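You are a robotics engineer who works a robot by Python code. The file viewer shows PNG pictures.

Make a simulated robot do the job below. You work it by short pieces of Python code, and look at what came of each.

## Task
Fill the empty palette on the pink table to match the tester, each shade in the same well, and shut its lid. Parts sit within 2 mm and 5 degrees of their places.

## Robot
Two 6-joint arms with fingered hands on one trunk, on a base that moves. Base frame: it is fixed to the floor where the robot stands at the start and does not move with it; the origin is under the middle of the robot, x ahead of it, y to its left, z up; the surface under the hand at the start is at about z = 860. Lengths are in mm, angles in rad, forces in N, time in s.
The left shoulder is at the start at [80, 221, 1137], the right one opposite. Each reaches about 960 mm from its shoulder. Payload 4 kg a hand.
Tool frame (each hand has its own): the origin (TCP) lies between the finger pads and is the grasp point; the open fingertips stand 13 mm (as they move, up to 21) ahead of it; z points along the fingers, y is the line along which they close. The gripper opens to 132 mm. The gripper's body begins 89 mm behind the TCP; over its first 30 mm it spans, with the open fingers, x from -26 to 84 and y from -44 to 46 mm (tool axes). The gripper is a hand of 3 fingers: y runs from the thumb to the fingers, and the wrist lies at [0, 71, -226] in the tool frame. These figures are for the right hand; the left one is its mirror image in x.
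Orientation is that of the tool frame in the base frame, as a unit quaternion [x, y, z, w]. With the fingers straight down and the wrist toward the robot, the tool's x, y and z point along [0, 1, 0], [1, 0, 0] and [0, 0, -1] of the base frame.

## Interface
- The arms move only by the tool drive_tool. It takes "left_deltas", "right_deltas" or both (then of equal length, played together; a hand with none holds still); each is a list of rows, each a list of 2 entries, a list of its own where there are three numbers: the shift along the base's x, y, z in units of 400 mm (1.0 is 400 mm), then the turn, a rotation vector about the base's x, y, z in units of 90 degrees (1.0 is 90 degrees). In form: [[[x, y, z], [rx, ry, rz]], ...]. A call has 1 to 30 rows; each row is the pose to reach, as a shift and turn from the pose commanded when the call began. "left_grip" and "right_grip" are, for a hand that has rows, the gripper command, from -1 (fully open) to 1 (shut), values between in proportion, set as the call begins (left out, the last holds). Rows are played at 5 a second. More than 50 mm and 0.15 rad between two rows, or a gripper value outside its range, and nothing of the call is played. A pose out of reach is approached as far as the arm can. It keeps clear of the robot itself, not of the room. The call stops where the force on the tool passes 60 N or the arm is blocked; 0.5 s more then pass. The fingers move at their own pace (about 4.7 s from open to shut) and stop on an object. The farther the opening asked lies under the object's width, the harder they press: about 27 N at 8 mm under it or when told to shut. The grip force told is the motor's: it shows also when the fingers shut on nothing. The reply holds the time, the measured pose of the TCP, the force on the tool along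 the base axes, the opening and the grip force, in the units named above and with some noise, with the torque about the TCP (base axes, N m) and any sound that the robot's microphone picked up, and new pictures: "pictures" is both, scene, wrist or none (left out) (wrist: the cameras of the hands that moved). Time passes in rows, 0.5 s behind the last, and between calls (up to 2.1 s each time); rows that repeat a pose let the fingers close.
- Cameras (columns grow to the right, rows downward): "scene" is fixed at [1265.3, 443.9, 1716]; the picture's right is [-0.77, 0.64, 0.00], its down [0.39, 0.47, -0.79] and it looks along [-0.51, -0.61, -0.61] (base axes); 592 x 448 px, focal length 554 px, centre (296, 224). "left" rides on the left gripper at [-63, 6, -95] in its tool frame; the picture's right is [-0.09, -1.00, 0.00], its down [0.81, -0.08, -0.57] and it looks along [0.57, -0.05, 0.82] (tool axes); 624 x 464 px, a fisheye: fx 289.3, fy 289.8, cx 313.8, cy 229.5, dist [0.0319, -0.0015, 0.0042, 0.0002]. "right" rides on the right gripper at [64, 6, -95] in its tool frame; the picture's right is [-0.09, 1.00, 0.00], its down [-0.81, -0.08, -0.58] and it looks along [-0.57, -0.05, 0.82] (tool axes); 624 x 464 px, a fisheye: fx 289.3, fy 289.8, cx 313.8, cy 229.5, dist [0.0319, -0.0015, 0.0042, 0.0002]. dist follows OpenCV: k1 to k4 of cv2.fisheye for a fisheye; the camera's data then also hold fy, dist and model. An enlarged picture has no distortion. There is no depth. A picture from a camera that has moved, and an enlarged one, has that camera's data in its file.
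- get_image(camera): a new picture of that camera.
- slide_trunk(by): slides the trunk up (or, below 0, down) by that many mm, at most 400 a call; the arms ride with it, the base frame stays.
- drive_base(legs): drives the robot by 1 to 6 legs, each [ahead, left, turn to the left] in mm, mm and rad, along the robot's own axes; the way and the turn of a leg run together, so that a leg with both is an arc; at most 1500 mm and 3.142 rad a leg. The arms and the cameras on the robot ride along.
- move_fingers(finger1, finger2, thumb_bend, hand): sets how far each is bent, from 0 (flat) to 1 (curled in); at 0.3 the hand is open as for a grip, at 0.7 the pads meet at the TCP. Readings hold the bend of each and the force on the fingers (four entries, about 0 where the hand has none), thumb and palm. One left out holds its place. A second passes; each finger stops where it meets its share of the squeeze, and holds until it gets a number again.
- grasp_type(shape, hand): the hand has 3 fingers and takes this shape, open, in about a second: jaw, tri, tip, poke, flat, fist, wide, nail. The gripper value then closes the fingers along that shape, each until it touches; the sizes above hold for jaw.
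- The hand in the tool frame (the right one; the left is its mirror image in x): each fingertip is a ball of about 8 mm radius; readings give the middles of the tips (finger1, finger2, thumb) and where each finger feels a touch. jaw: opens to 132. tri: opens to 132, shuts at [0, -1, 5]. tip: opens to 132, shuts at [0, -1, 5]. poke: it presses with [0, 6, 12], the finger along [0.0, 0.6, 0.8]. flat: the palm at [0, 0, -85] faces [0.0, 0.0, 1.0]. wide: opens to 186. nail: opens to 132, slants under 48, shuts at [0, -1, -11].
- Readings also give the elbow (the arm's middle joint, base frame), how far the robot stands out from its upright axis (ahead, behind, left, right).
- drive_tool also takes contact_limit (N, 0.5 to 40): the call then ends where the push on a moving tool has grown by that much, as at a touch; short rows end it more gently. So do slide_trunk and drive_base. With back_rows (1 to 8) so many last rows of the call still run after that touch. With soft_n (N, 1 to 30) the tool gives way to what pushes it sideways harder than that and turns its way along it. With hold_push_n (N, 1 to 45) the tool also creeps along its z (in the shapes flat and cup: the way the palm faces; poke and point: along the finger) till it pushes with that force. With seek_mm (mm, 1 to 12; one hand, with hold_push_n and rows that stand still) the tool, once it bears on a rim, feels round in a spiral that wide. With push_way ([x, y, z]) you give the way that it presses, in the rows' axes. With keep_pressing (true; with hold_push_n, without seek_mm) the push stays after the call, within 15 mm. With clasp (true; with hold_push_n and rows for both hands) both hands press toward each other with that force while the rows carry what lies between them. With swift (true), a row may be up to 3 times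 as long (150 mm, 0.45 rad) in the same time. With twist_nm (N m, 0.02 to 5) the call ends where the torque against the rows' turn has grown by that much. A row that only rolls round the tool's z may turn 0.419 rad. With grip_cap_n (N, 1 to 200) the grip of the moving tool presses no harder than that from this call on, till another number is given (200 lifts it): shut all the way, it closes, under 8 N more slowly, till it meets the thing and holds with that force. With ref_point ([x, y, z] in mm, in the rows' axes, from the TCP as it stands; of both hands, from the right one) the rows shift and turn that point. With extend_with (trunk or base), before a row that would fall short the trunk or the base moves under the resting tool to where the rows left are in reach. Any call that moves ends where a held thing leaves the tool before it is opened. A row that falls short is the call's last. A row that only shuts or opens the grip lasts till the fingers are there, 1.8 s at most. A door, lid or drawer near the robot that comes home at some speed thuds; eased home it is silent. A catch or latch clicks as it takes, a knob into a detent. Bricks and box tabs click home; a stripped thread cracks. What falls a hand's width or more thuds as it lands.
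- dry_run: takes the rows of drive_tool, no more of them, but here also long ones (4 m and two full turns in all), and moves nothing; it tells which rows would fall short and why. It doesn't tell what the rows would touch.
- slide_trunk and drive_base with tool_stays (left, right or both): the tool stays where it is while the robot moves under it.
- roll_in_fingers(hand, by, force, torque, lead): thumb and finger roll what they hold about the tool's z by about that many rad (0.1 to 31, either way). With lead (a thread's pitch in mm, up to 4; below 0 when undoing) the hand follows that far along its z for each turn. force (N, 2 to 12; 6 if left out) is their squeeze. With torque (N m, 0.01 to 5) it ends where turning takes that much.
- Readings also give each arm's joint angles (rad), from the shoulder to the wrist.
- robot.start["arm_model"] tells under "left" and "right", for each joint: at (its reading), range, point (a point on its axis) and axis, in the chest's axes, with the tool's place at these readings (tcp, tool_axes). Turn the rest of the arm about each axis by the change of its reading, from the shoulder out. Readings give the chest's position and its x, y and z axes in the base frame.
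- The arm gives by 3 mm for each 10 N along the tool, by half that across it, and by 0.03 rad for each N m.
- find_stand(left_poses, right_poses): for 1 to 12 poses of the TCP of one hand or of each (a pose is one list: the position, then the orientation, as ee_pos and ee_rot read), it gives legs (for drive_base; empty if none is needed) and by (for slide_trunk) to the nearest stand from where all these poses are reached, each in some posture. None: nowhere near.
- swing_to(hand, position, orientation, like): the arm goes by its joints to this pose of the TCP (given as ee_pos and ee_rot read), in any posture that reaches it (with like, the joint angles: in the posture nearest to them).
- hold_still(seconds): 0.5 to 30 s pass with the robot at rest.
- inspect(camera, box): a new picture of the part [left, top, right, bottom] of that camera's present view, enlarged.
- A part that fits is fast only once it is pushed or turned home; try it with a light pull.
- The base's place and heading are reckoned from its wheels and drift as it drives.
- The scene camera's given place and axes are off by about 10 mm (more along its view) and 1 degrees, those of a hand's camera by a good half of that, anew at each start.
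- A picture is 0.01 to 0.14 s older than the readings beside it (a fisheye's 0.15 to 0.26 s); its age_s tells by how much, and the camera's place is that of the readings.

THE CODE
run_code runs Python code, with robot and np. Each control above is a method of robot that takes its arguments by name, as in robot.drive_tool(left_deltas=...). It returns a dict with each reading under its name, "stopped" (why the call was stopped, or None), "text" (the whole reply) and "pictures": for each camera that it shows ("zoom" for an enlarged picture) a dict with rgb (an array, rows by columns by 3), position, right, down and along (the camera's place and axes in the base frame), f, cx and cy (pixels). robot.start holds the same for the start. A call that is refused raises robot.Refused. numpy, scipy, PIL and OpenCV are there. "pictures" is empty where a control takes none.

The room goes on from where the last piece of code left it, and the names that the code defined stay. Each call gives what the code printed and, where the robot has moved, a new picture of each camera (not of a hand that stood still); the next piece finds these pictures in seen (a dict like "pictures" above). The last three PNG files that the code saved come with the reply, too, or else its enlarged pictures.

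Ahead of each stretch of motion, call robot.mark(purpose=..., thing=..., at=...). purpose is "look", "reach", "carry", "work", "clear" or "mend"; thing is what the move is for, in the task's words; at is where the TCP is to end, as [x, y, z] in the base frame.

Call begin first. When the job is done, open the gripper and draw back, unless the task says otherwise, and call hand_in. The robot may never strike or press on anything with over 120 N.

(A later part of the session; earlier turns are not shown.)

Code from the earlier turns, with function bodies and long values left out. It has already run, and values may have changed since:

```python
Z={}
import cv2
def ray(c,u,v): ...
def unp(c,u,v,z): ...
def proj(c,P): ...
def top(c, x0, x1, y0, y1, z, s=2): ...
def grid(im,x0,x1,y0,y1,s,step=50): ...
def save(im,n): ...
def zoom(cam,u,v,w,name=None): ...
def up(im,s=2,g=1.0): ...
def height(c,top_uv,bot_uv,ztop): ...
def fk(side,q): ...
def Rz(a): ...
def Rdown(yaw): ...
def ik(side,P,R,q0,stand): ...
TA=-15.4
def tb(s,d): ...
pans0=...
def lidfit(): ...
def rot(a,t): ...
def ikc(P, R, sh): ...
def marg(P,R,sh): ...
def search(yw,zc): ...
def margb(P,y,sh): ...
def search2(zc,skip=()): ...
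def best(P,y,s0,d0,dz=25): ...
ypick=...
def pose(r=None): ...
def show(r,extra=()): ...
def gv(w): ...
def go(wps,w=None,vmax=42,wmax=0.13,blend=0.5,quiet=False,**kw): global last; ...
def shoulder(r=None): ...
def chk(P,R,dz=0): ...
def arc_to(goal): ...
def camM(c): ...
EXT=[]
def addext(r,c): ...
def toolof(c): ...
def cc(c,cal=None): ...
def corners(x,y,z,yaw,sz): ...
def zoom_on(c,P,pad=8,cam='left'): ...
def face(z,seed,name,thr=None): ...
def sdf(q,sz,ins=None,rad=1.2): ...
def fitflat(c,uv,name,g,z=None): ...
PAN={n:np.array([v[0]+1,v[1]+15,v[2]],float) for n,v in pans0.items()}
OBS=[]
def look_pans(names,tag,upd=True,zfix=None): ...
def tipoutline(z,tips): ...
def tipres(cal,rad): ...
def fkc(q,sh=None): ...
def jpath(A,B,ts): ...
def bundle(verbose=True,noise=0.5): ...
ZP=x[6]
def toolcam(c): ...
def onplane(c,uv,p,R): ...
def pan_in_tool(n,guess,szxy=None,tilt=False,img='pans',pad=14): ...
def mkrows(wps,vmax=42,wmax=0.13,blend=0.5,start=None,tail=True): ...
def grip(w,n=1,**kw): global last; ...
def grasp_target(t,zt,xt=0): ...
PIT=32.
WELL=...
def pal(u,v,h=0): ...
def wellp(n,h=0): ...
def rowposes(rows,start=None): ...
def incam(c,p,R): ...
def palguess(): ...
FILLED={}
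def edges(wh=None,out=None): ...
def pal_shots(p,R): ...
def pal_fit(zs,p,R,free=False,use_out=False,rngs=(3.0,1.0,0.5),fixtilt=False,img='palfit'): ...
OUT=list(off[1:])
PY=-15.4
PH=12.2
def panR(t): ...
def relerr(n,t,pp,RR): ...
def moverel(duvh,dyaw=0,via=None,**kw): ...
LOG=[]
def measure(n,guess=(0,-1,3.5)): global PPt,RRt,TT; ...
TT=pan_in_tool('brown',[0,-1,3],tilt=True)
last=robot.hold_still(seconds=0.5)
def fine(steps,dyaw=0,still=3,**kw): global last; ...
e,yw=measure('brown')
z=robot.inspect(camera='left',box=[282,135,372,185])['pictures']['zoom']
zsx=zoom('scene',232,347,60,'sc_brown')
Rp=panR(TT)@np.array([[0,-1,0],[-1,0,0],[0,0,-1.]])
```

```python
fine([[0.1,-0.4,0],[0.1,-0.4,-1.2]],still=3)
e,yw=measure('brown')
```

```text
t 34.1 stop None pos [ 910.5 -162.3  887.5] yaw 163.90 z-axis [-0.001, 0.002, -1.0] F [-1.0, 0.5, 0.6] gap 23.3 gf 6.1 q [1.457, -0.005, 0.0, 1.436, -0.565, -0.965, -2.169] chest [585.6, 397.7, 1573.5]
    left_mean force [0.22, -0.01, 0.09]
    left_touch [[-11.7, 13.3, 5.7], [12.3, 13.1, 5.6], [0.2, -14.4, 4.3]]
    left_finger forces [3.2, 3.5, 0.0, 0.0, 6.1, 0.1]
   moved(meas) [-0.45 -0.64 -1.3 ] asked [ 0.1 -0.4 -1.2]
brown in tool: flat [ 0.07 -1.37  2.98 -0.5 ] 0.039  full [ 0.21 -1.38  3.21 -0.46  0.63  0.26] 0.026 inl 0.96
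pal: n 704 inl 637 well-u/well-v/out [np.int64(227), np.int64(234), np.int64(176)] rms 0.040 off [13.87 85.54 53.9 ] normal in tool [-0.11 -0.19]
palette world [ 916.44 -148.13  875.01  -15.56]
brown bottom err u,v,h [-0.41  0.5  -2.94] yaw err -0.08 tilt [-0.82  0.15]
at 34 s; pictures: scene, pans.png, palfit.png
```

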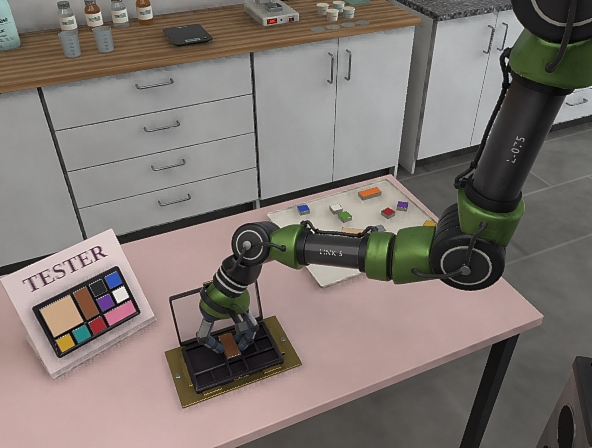

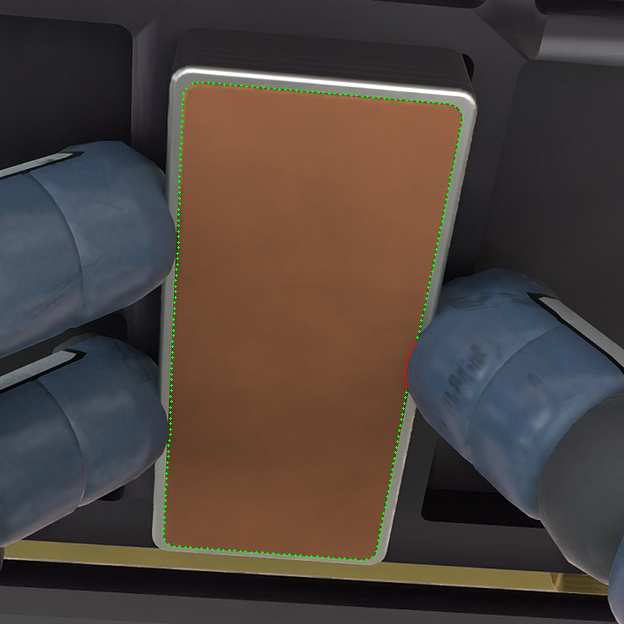

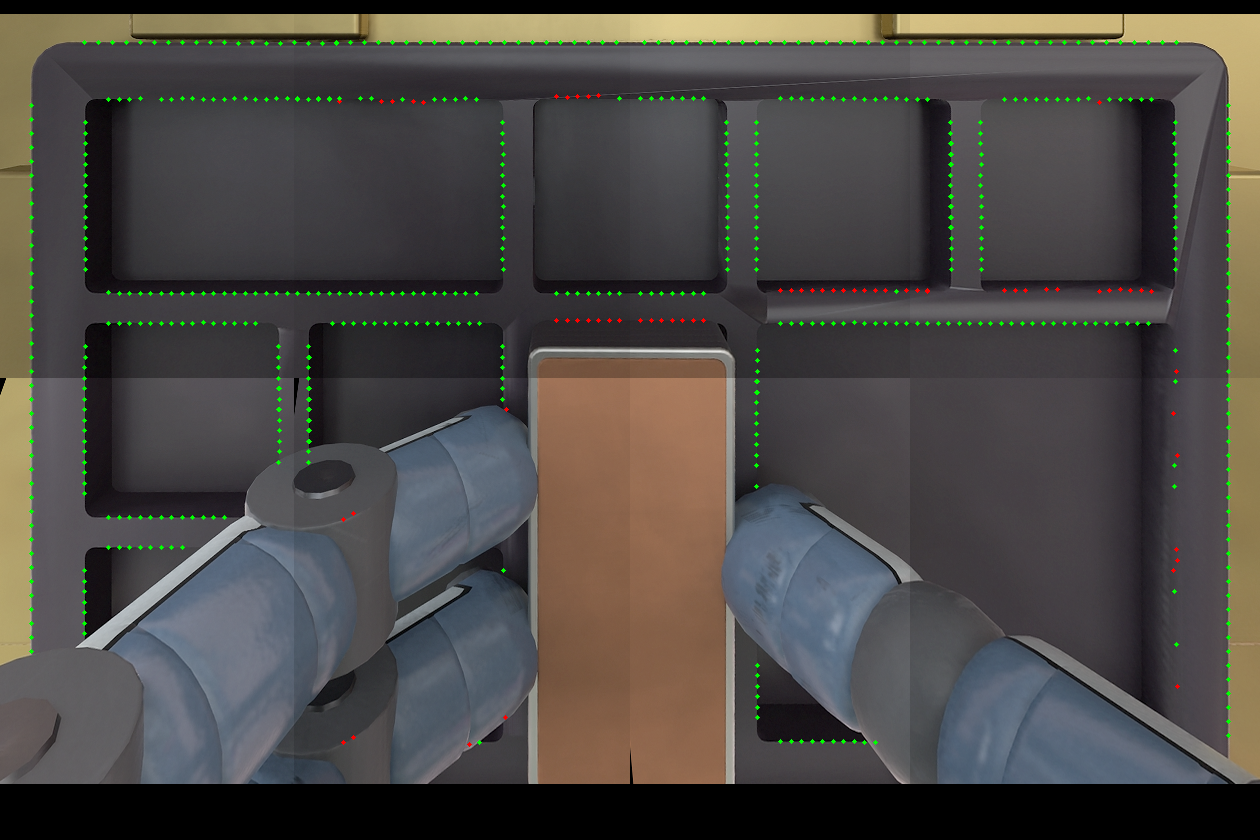

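```python
robot.mark(purpose='clear',thing='brown pan',at=wellp('brown',40).round().tolist())
grip(36,n=2)
FILLED['brown']=1
e,yw=measure('brown',guess=(0,-1,7))
```

```text
t 35.5 stop None pos [ 910.8 -162.4  887.4] yaw 163.90 z-axis [-0.001, 0.002, -1.0] F [0.2, -0.5, 0.9] gap 35.6 gf 0.0 q [1.457, -0.005, 0.0, 1.436, -0.565, -0.965, -2.169] chest [585.8, 397.6, 1573.5]
    left_fingertips [[-12.4, 26.3, 5.1], [11.5, 26.7, 6.2], [-0.5, -27.0, 3.9]]
    left_finger forces [0.0, 0.0, 0.0, 0.1, 0.0, 0.0]
[]
brown in tool: flat [ 0.72 -1.25  6.43 -0.61] 0.055  full [ 0.93 -1.28  6.8  -0.55 -0.23  0.46] 0.024 inl 1.00
pal: n 714 inl 665 well-u/well-v/out [np.int64(252), np.int64(239), np.int64(174)] rms 0.038 off [13.87 85.54 53.9 ] normal in tool [-0.14 -0.19]
palette world [ 916.45 -148.07  874.98  -15.57]
brown bottom err u,v,h [-0.37 -0.33 -6.61] yaw err 0.02 tilt [0.04 0.31]
at 36 s; pictures: scene, left, pans.png, palfit.png
```

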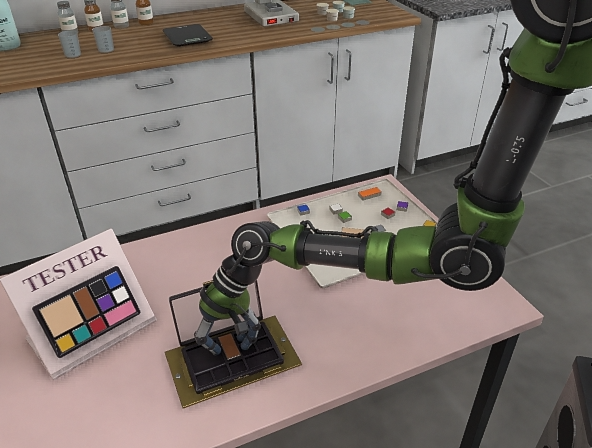

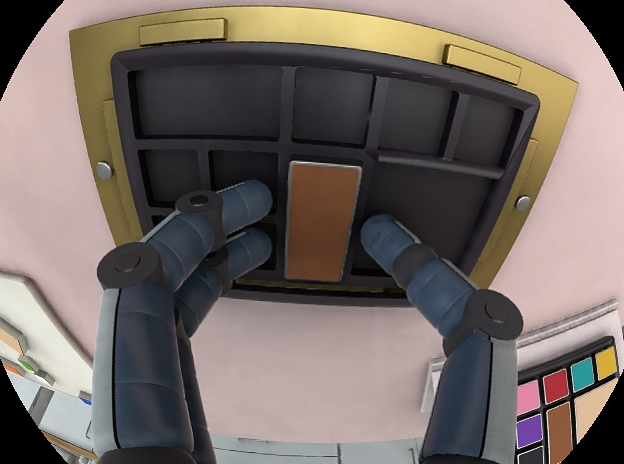

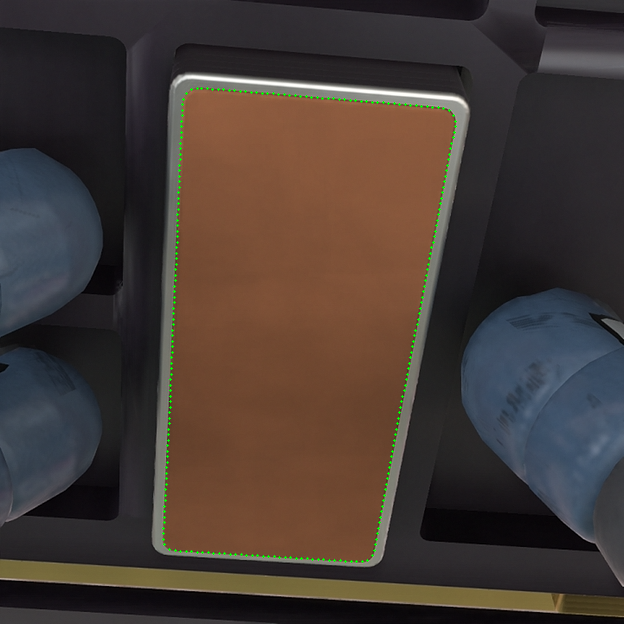

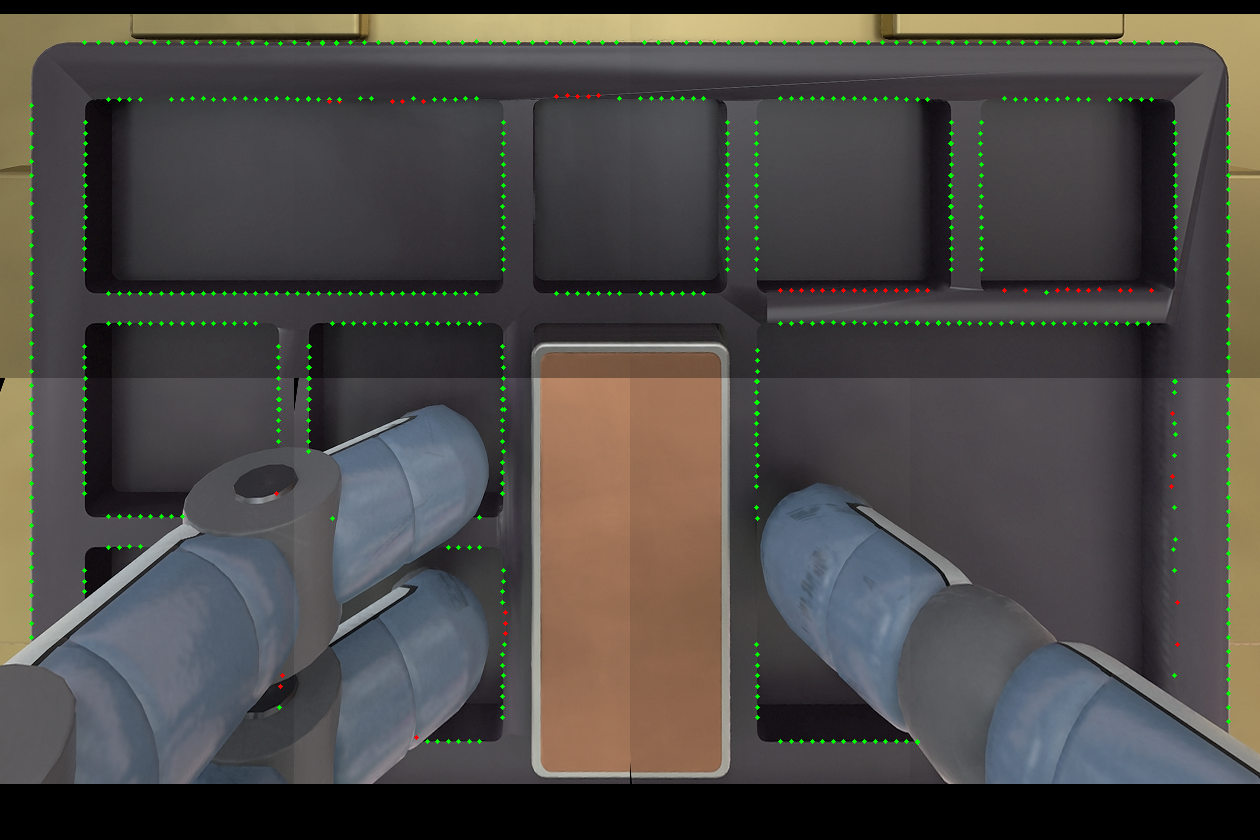

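```python
SC={}
for n,v in dict(pans0,green=(451,-343,-9),gray=(424,-249,-20)).items():
    z=Z['tray']; uv=face(z,proj(z,[v[0],v[1],875]),n); SC[n]=fitflat(z,uv,n,v,875)[0]
ref=['beige','gray','green','white','blue']
A=np.array([SC[n][:2] for n in ref]); B=np.array([PAN[n][:2] for n in ref]); M,_=cv2.estimateAffinePartial2D(A,B); da=np.degrees(np.arctan2(M[1,0],M[0,0])); print(np.round(M,4).tolist(),da,A@M[:,:2].T+M[:,2]-B)
for n in SC:
    if n not in ref+['brown']: PAN[n]=np.r_[M@np.r_[SC[n][:2],1],SC[n][2]+da]; print(n,PAN[n])
PC=np.mean(LOG[1:],0)[:3]; PY=-15.55; RP=Rdown(PY+180)
def mk2(wps,settle=2,**kw):
    rows=mkrows(wps,tail=False,**kw); return rows+[rows[-1]]*settle
def run(wps,w=None,settle=2,vmax=42,wmax=0.13,blend=0.5,dry=False,**kw):
    global last
    rows=mk2(wps,settle,vmax=vmax,wmax=wmax,blend=blend); ms=[chk(*q)[2] for q in rowposes(rows)]
    d=robot.dry_run(left_deltas=rows)['text']; print(len(rows),'rows; min margin',min(ms),'|',d.split('\n')[0])
    if dry: return
    if 'short' in d: raise RuntimeError('short')
    if w is not None: kw['left_grip']=gv(w)
    last=robot.drive_tool(left_deltas=rows,**kw); show(last); print('   target',wps[-1][0])
    if last['stopped']: raise RuntimeError(last['stopped'])
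def yawof(R): return np.degrees(np.arctan2(R[1,1],R[0,1]))
def pickyaw(n):
    y=PAN[n][2]; return y+90*np.round((ypick[n]+TA-y)/90)
def to_pan(n,w,zh=897,**kw):
    p,R=pose(); g=PAN[n]; y=pickyaw(n); y0=PY+180; Rg=Rdown(y); v=(Rz(PY).T@(p-PC))[1]
    a=pal(-125,max(v,0)+5,45); e=np.array([g[0],g[1],zh]); m=e+(a-e)/np.linalg.norm(a-e)*45; m[2]=915
    robot.mark(purpose='reach',thing=n+' pan',at=[round(g[0]),round(g[1]),879])
    run([(np.r_[p[:2],PC[2]+33],R),(a,RP),(m,Rg),(e,Rg)],w=w,vmax=[16,42,44,30],**kw)
ypick['teal']=80.4
to_pan('teal',38)
c=look_pans(['teal','pink','gray','beige','yellow','black'],'v4',upd=False); addext(last,c)
t=pan_in_tool('teal',[0,0,22],img='a')
```

```text
[[0.9905, -0.0033, 1.8373], [0.0033, 0.9905, 12.1838]] 0.18807298099519576 [[-0.33 -0.72]
 [ 0.17  0.68]
 [ 0.07 -0.26]
 [-0.36  0.06]
 [ 0.45  0.24]]
black [ 347.66 -112.78  -51.87]
yellow [ 312.92 -167.66   16.95]
teal [ 391.65 -168.55  -26.27]
pink [ 458.39 -163.4    -0.96]
purple [ 302.64 -265.55   34.59]
red [ 352.77 -268.66   -0.84]
23 rows; min margin 0.098 | every row is in reach
t 40.2 stop None pos [ 390.5 -170.   898.1] yaw 63.76 z-axis [0.006, 0.001, -1.0] F [0.3, 0.3, 0.3] gap 37.5 gf 0.0 q [0.23, -0.024, 0.0, 1.492, -0.216, -0.796, -2.808] chest [583.8, 398.8, 1573.3]
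   target [ 391.65 -168.55  897.  ]
teal fixedz [ 391.23 -167.34  -26.25] 0.06 freez [ 391.46 -167.44  -26.21  874.98] 0.041 inl 1.00
pink fixedz [ 457.75 -162.94   -1.27] 0.02 freez [ 457.75 -162.95   -1.27  874.57] 0.022 inl 1.00
gray fixedz [ 421.66 -231.21   -8.18] 2.42 freez [ 429.43 -226.1   -19.7   895.79] 0.798 inl 0.43
beige out
yellow fixedz [ 311.57 -166.26   16.46] 0.10 freez [ 312.71 -166.49   16.46  875.45] 0.026 inl 1.00
black fixedz [ 355.86 -123.06  -78.25] 2.48 freez [ 446.29 -209.48  -79.8   988.08] 0.000 inl 1.00
teal in tool: flat [ 2.63  3.8  22.92  0.14] 0.046  full [ 2.88  3.78 23.34  0.13  0.02  0.69] 0.013 inl 1.00
at 40 s; pictures: scene, left, pans.png, a.png
```

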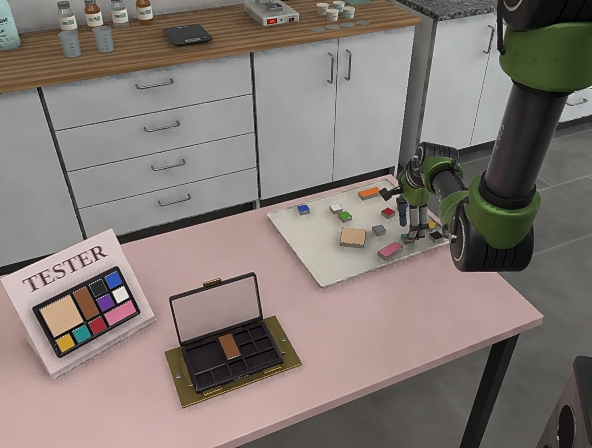

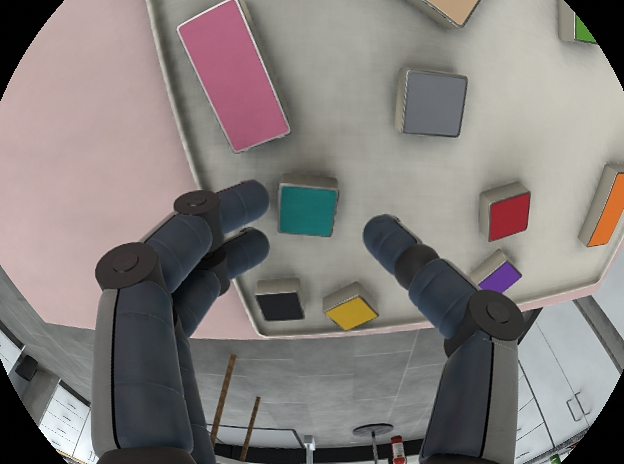

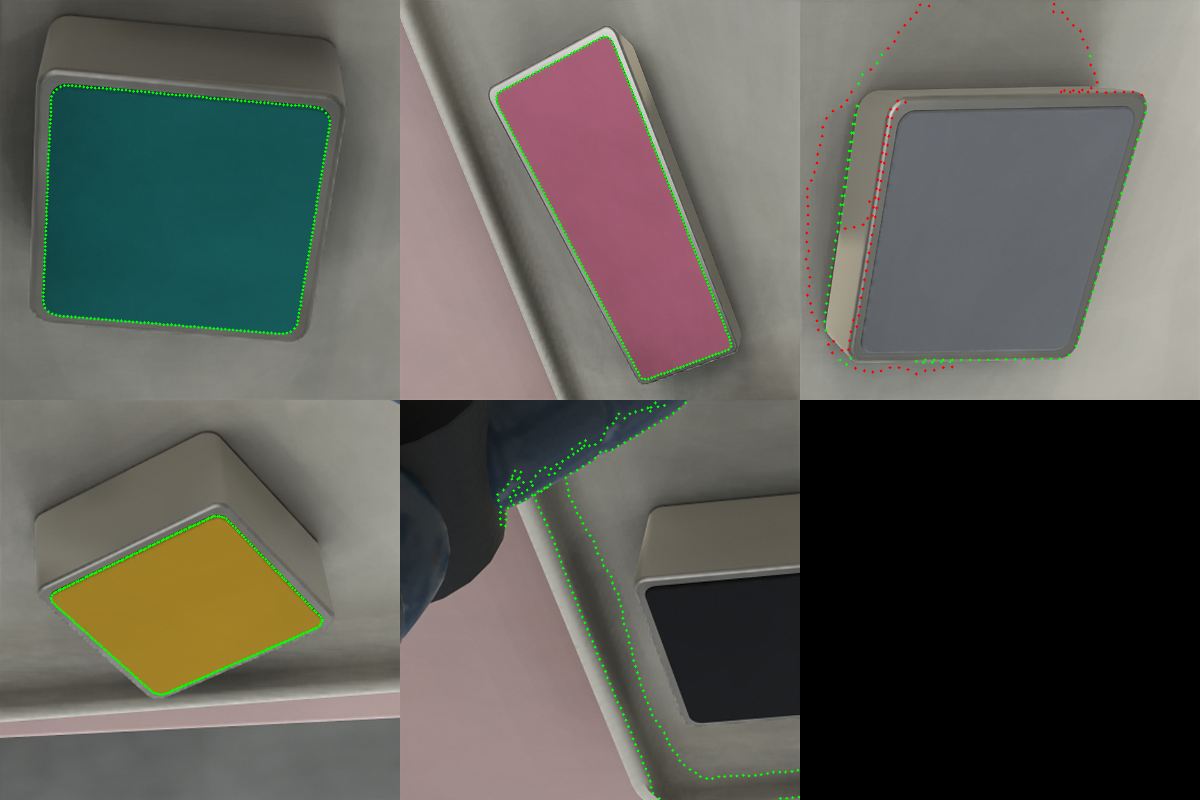

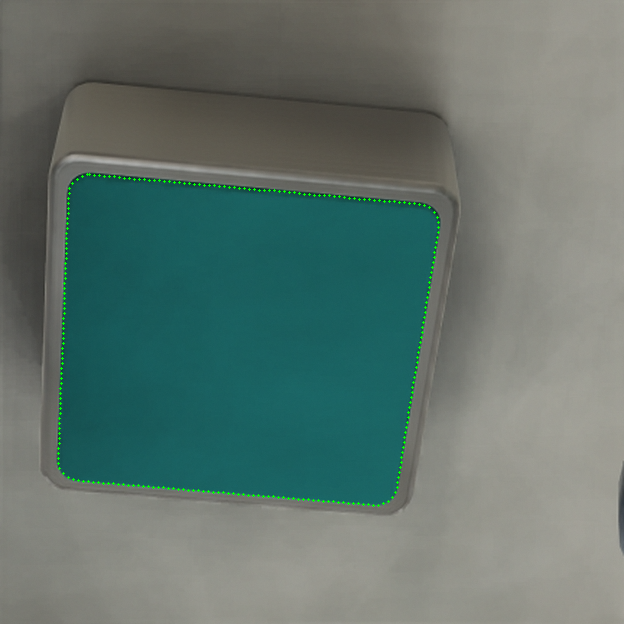

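```python
OBS[:]=[o for o in OBS if o['name']!='black']
_face=face
def face(z,seed,name,thr=None): return _face(z,seed,name,thr or {'gray':13}.get(name))
P=unp(cc(c),281,306,ZP); PAN['black']=np.array([P[0],P[1],-8.])
c=look_pans(['gray','black','red'],'v4',upd=False)
for o in OBS:
    if o.get('id')=='brown3': PAN['brown'][2]=-27.5
x,pp=bundle(noise=0.8); print(pp); print(np.mean(EXT,0).tolist())
```

```text
gray fixedz [ 420.93 -234.4   -19.28] 0.25 freez [ 421.37 -233.63  -19.7   877.03] 0.147 inl 0.80
black fixedz [ 333.55 -127.2   -12.87] 0.10 freez [ 335.24 -128.2   -12.81  876.3 ] 0.064 inl 1.00
red fixedz [ 351.57 -268.42   -1.1 ] 0.06 freez [ 351.98 -268.12   -1.06  875.01] 0.032 inl 1.00
cal [-0.97 -6.3   1.8 ] [-0.09 -0.04 -0.25] z,ins,.. [874.58   0.82   7.26   8.58   0.11  -0.1 ] sd [0.34 0.4  0.89] [0.08 0.12 0.18] [0.96 0.02] rms 0.47917782919444246
  v1 [-0.36 -0.94 -0.99] [-0.1   0.09  0.1 ]
  v2 [-0.87  0.05 -0.15] [-0.03 -0.06 -0.06]
  v3 [0.32 0.49 1.15] [ 0.19 -0.    0.02]
  v4 [-0.4  -0.34 -0.1 ] [-0.04 -0.08 -0.07]
{'beige': array([ 489.99, -254.3 ,   41.31]), 'black': array([ 334.41, -126.81,  -12.68]), 'blue': array([ 508.55, -417.58,  -20.48]), 'brown3': array([ 575.13, -264.15,  -27.52]), 'brown_old': array([ 566.24, -320.26,  -26.05]), 'gray': array([ 421.43, -233.48,  -19.59]), 'green': array([ 447.83, -327.21,   -9.56]), 'pink': array([ 458.21, -162.23,   -1.2 ]), 'red': array([ 352.95, -267.13,   -0.95]), 'teal': array([ 392.01, -166.72,  -26.11]), 'white': array([ 441.43, -366.92,  -17.68]), 'yellow': array([ 312.96, -165.78,   16.63])}
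[-63.579227278890244, 6.143024534528847, -94.89230176933096, -0.46299283578004174, 0.5078542749540524, -1.6074251850198693]
at 40 s; pictures: pans.png
```

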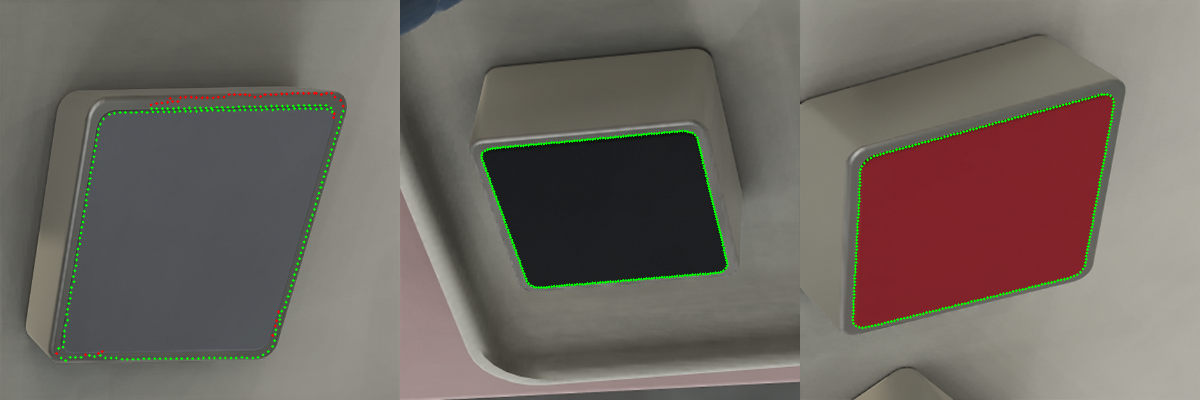

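```python
OBS[:]=[o for o in OBS if not(o['name']=='gray' and o['tag']=='v4')]
for k in('black','pink','red','teal','yellow'): PAN[k]=pp[k]
def descend(n,t,zt=4.0):
    pg,Rg=grasp_target(t,zt)
    run([(pg+[0,0,12],Rg),(pg,Rg)],vmax=9,settle=2)
    return pan_in_tool(n,[0,-0.7,4])
t=descend('teal',t)
```

```text
6 rows; min margin 0.197 | every row is in reach
t 42.2 stop None pos [ 392.3 -163.4  877.5] yaw 63.87 z-axis [-0.008, 0.002, -1.0] F [-1.4, 0.6, 2.9] gap 37.7 gf 0.1 q [0.227, -0.028, 0.0, 1.438, -0.222, -0.733, -2.786] chest [584.2, 398.9, 1572.8]
   target [ 390.27 -164.79  879.18]
teal in tool: flat [-1.49 -0.79  3.58  0.03] 0.017  full [-1.5  -0.8   3.57  0.17 -0.36  0.04] 0.013 inl 1.00
at 42 s; pictures: scene, left, pans.png
```

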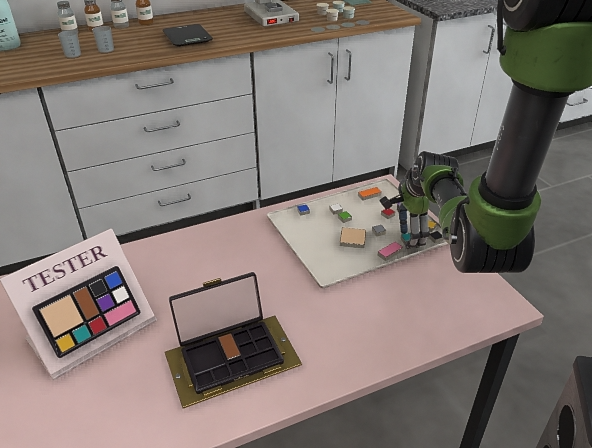

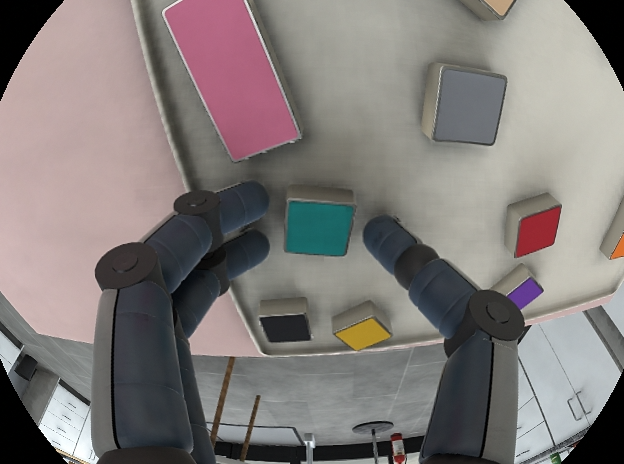

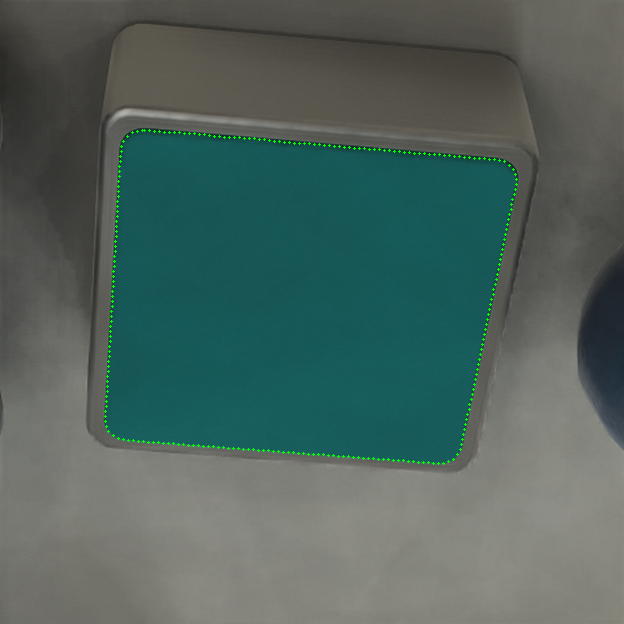

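```python
def close_on(n,t,zt=4.3,extra=0,rv=(0,0,0),nrows=6):
    global last
    p,R=pose(); d=R@(t[:3]-[0,-0.9,zt])+[0,0,extra]; print('shift',d)
    row=[(d/400).tolist(),((np.array(rv)+[0,0,-np.radians(t[3]) if abs(t[3])>0.7 else 0])/(np.pi/2)).tolist()]
    last=robot.drive_tool(left_deltas=[row]*nrows,left_grip=1,grip_cap_n=6); show(last,['left_mean force','left_touch','left_fingertips','left_finger forces'])
    return pan_in_tool(n,[0,-0.9,4],tilt=True)
t=close_on('teal',t,zt=4.2,extra=0.6,rv=(0,-0.004,0))
```

```text
shift [ 1.39 -0.56  1.2 ]
t 43.5 stop None pos [ 392.7 -164.2  878.8] yaw 63.87 z-axis [-0.008, 0.002, -1.0] F [0.6, 1.3, 0.8] gap 24.4 gf 6.2 q [0.232, -0.03, 0.0, 1.438, -0.218, -0.731, -2.793] chest [584.2, 398.7, 1572.8]
    left_mean force [0.04, 0.04, 2.39]
    left_touch [[-12.3, 15.7, 7.3], [11.1, 15.3, 6.4], [0.1, -14.7, 3.6]]
    left_fingertips [[-12.2, 20.4, 6.0], [12.5, 19.2, 4.8], [0.0, -20.0, 4.6]]
    left_finger forces [3.8, 4.0, 0.0, 0.0, 6.2, 0.0]
teal in tool: flat [ 0.37 -0.26  3.17 -0.38] 0.029  full [ 0.56 -0.26  3.43 -0.58  0.5   0.37] 0.014 inl 0.95
at 44 s; pictures: scene, left, pans.png
```

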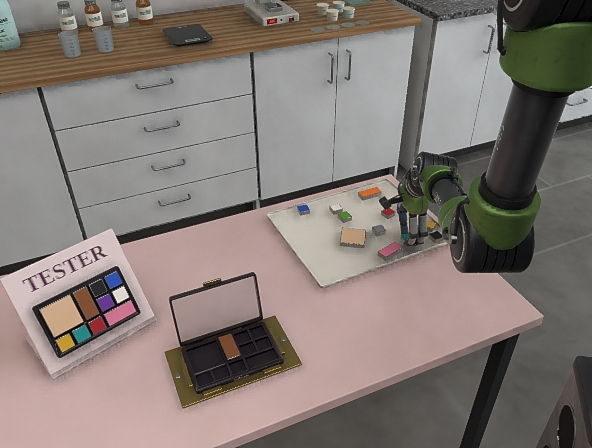

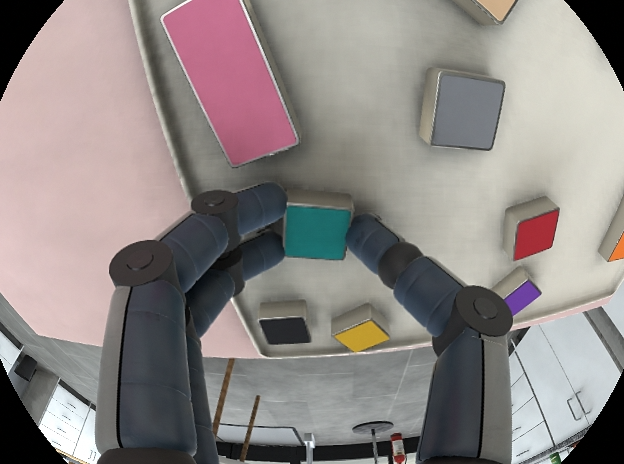

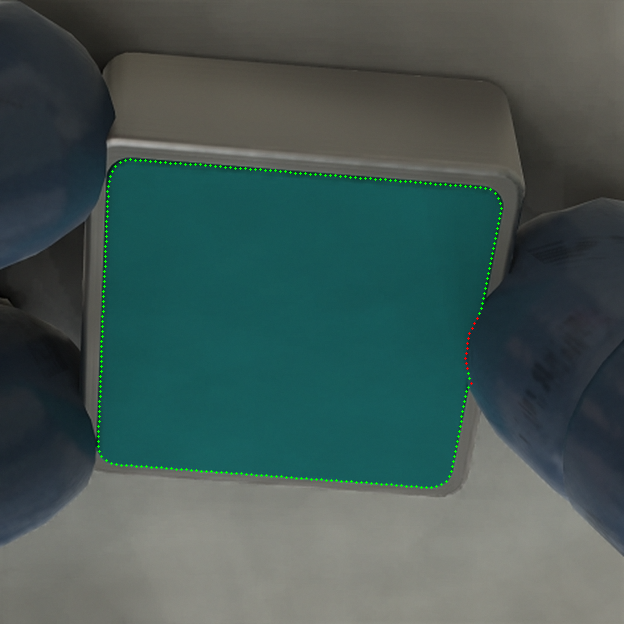

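```python
def carry(n,t,h=6,lift=24,**kw):
    p,R=pose(); Rg=Rz(PY+180+t[3]-yawof(R))@R
    e=wellp(n,h)-Rdown(PY+180)@(t[:3]+[0,0,PH]); v=WELL[n][1]*PIT
    a=pal(-130,max(v,0)+5,45); m=e.copy(); m[2]=PC[2]+34; m-=Rz(PY)@[6,-3 if v<0 else 0,0]
    robot.mark(purpose='carry',thing=n+' pan',at=(e-[0,0,h]).round().tolist())
    run([(p+[0,0,lift],R),(a,Rg),(m,Rg),(e,Rg)],vmax=[14,44,38,9],settle=3,**kw)
carry('teal',t,h=5)
e,yw=measure('teal')
```

```text
26 rows; min margin 0.2 | every row is in reach
t 49.4 stop None pos [ 957.4 -127.   896.3] yaw 163.74 z-axis [0.0, 0.003, -1.0] F [0.4, -0.1, -0.5] gap 24.2 gf 6.0 q [1.618, -0.019, 0.0, 1.478, -0.473, -0.906, -2.361] chest [585.3, 398.8, 1573.2]
   target [ 956.1  -125.47  895.5 ]
teal in tool: flat [ 0.17 -0.2   2.87 -0.32] 0.031  full [ 0.36 -0.21  3.14 -0.52  0.48  0.39] 0.019 inl 0.96
pal: n 273 inl 266 well-u/well-v/out [np.int64(71), np.int64(137), np.int64(58)] rms 0.055 off [13.87 85.54 53.9 ] normal in tool [-0.05 -0.15]
palette world [ 917.29 -148.8   875.84  -15.46]
teal bottom err u,v,h [ 1.14 -0.69  5.15] yaw err -0.28 tilt [-0.63  0.35]
at 49 s; pictures: scene, left, pans.png, palfit.png
```

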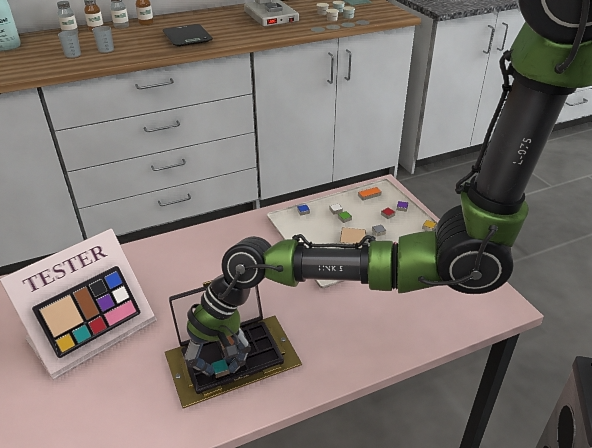

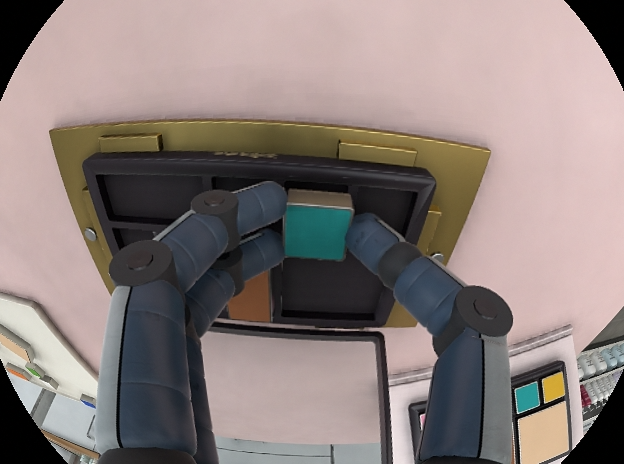

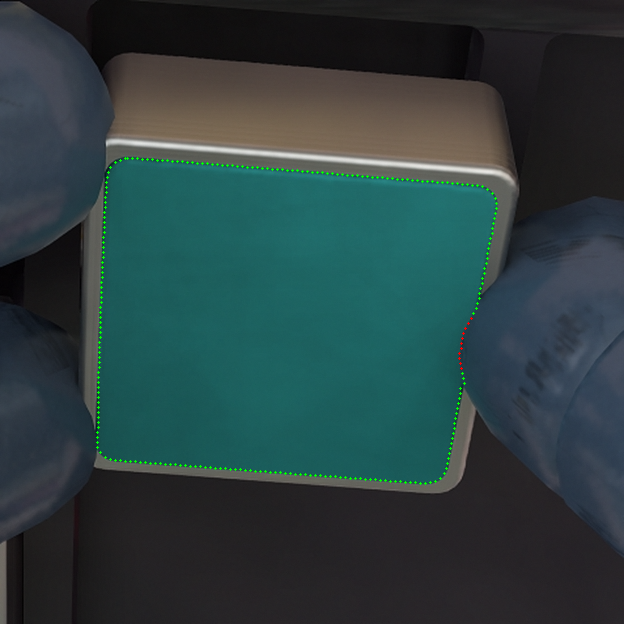

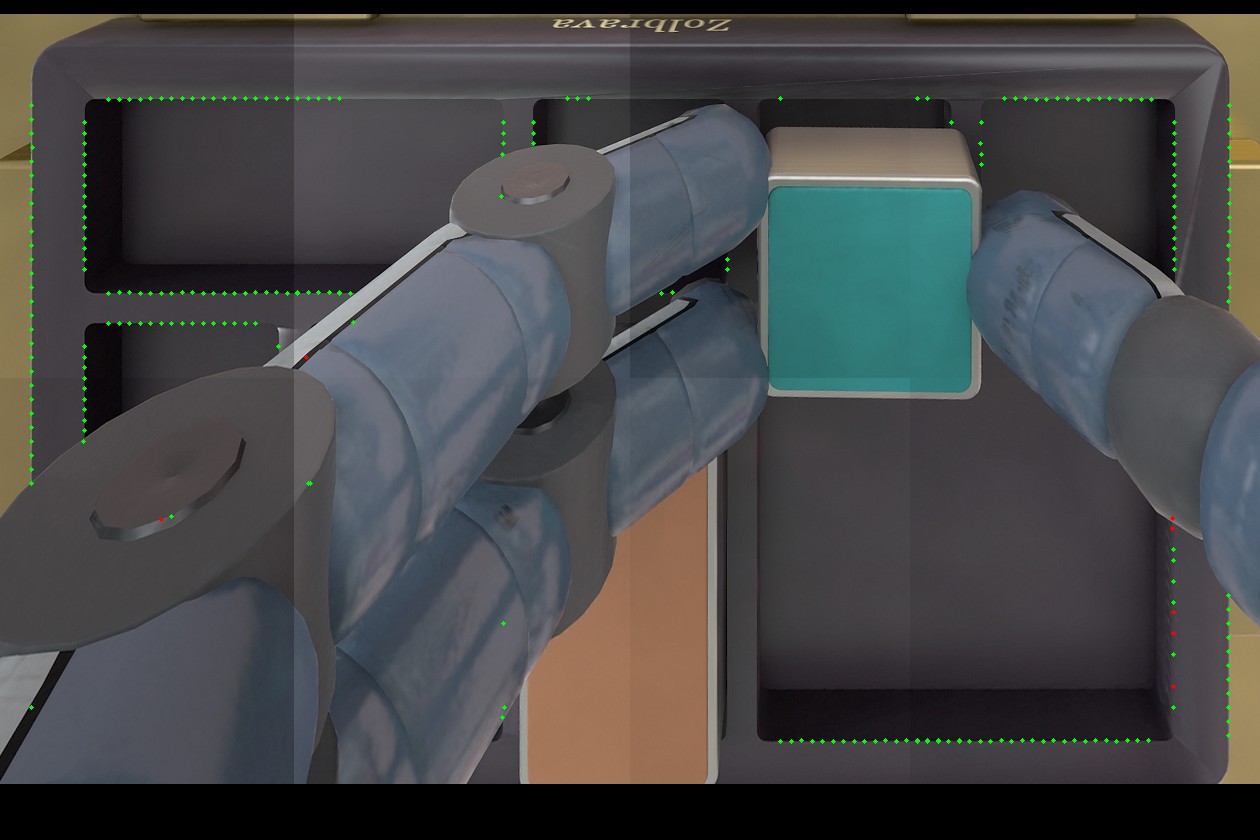

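```python
VB=-0.3
def lower(n,e,yw,h,still=3):
    d=np.array([-e[0],VB-e[1],h-e[2]])
    fine([d*[1,1,0.6],d] if abs(d[2])>2 else [d],-yw if abs(yw)>0.25 else 0,still=still)
    return measure(n)
e,yw=lower('teal',e,yw,0.3)
```

```text
t 50.5 stop None pos [ 954.9 -124.3  891.3] yaw 163.74 z-axis [0.0, 0.0, -1.0] F [0.3, 1.2, 0.6] gap 24.2 gf 5.9 q [1.616, -0.023, 0.0, 1.468, -0.478, -0.894, -2.351] chest [585.3, 398.8, 1573.2]
    left_mean force [-0.05, 0.27, -0.06]
    left_touch [[-12.0, 13.6, 5.2], [12.6, 14.3, 5.5], [0.0, -12.7, 4.1]]
    left_finger forces [2.9, 3.2, 0.0, 0.0, 6.2, 0.0]
   moved(meas) [-3.13  1.93 -5.  ] asked [-1.14  0.39 -4.85]
teal in tool: flat [ 0.17 -0.21  2.88 -0.31] 0.030  full [ 0.36 -0.22  3.14 -0.49  0.44  0.38] 0.019 inl 0.96
pal: n 253 inl 243 well-u/well-v/out [np.int64(68), np.int64(119), np.int64(56)] rms 0.050 off [13.87 85.54 53.9 ] normal in tool [-0.06 -0.13]
palette world [ 917.05 -147.78  875.36  -15.46]
teal bottom err u,v,h [-1.48  0.28  0.71] yaw err -0.30 tilt [-0.57  0.32]
at 51 s; pictures: scene, left, pans.png, palfit.png
```

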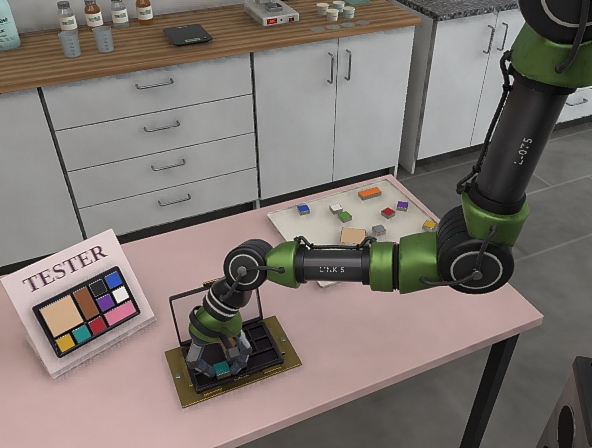

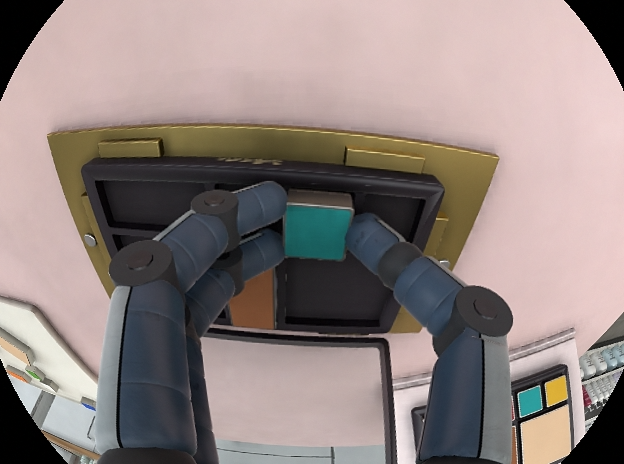

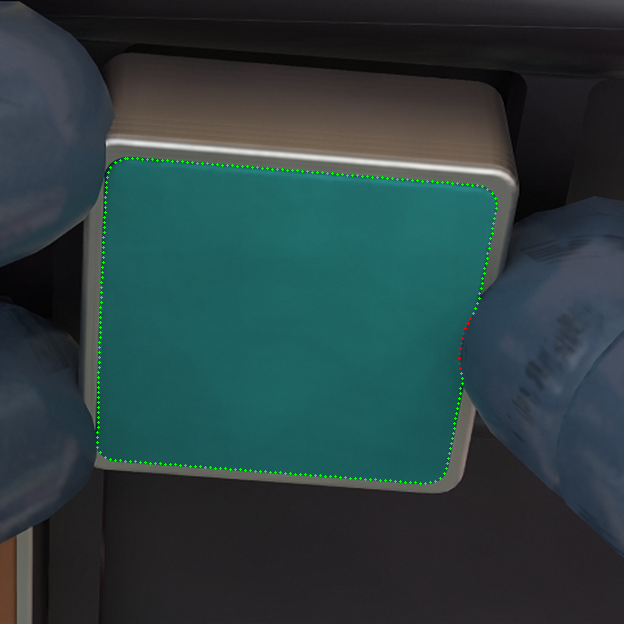

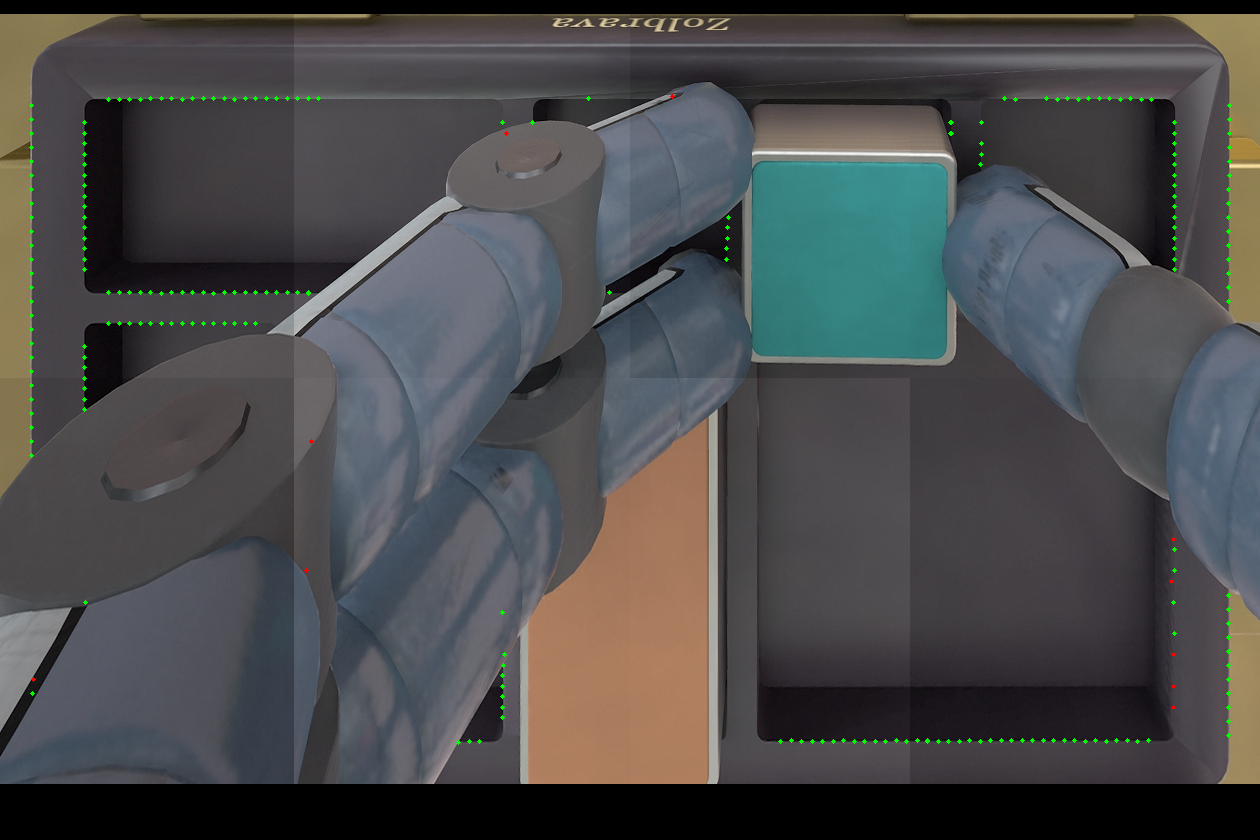

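```python
e,yw=lower('teal',e,0,0.2)
```

```text
t 51.4 stop None pos [ 956.1 -125.8  889.9] yaw 163.74 z-axis [0.0, 0.003, -1.0] F [0.0, -0.1, -0.4] gap 24.6 gf 5.6 q [1.616, -0.019, 0.0, 1.461, -0.478, -0.892, -2.349] chest [585.3, 398.8, 1573.2]
    left_mean force [-0.01, 0.18, -0.07]
    left_touch [[-11.8, 13.0, 4.4], [12.2, 12.5, 4.6], [0.1, -14.7, 3.9]]
    left_finger forces [3.2, 3.1, 0.0, 0.1, 6.0, 0.0]
   moved(meas) [ 1.56 -1.12 -1.4 ] asked [ 1.48 -0.58 -0.51]
teal in tool: flat [ 0.4  -0.4   3.13 -0.2 ] 0.024  full [ 0.41 -0.4   3.14 -0.28  0.22  0.03] 0.020 inl 0.96
pal: n 255 inl 242 well-u/well-v/out [np.int64(61), np.int64(125), np.int64(56)] rms 0.056 off [13.87 85.54 53.9 ] normal in tool [-0.09 -0.12]
palette world [ 917.4  -148.63  874.72  -15.46]
teal bottom err u,v,h [-0.35 -0.05 -0.12] yaw err -0.52 tilt [-0.34 -0.05]
at 51 s; pictures: scene, pans.png, palfit.png
```

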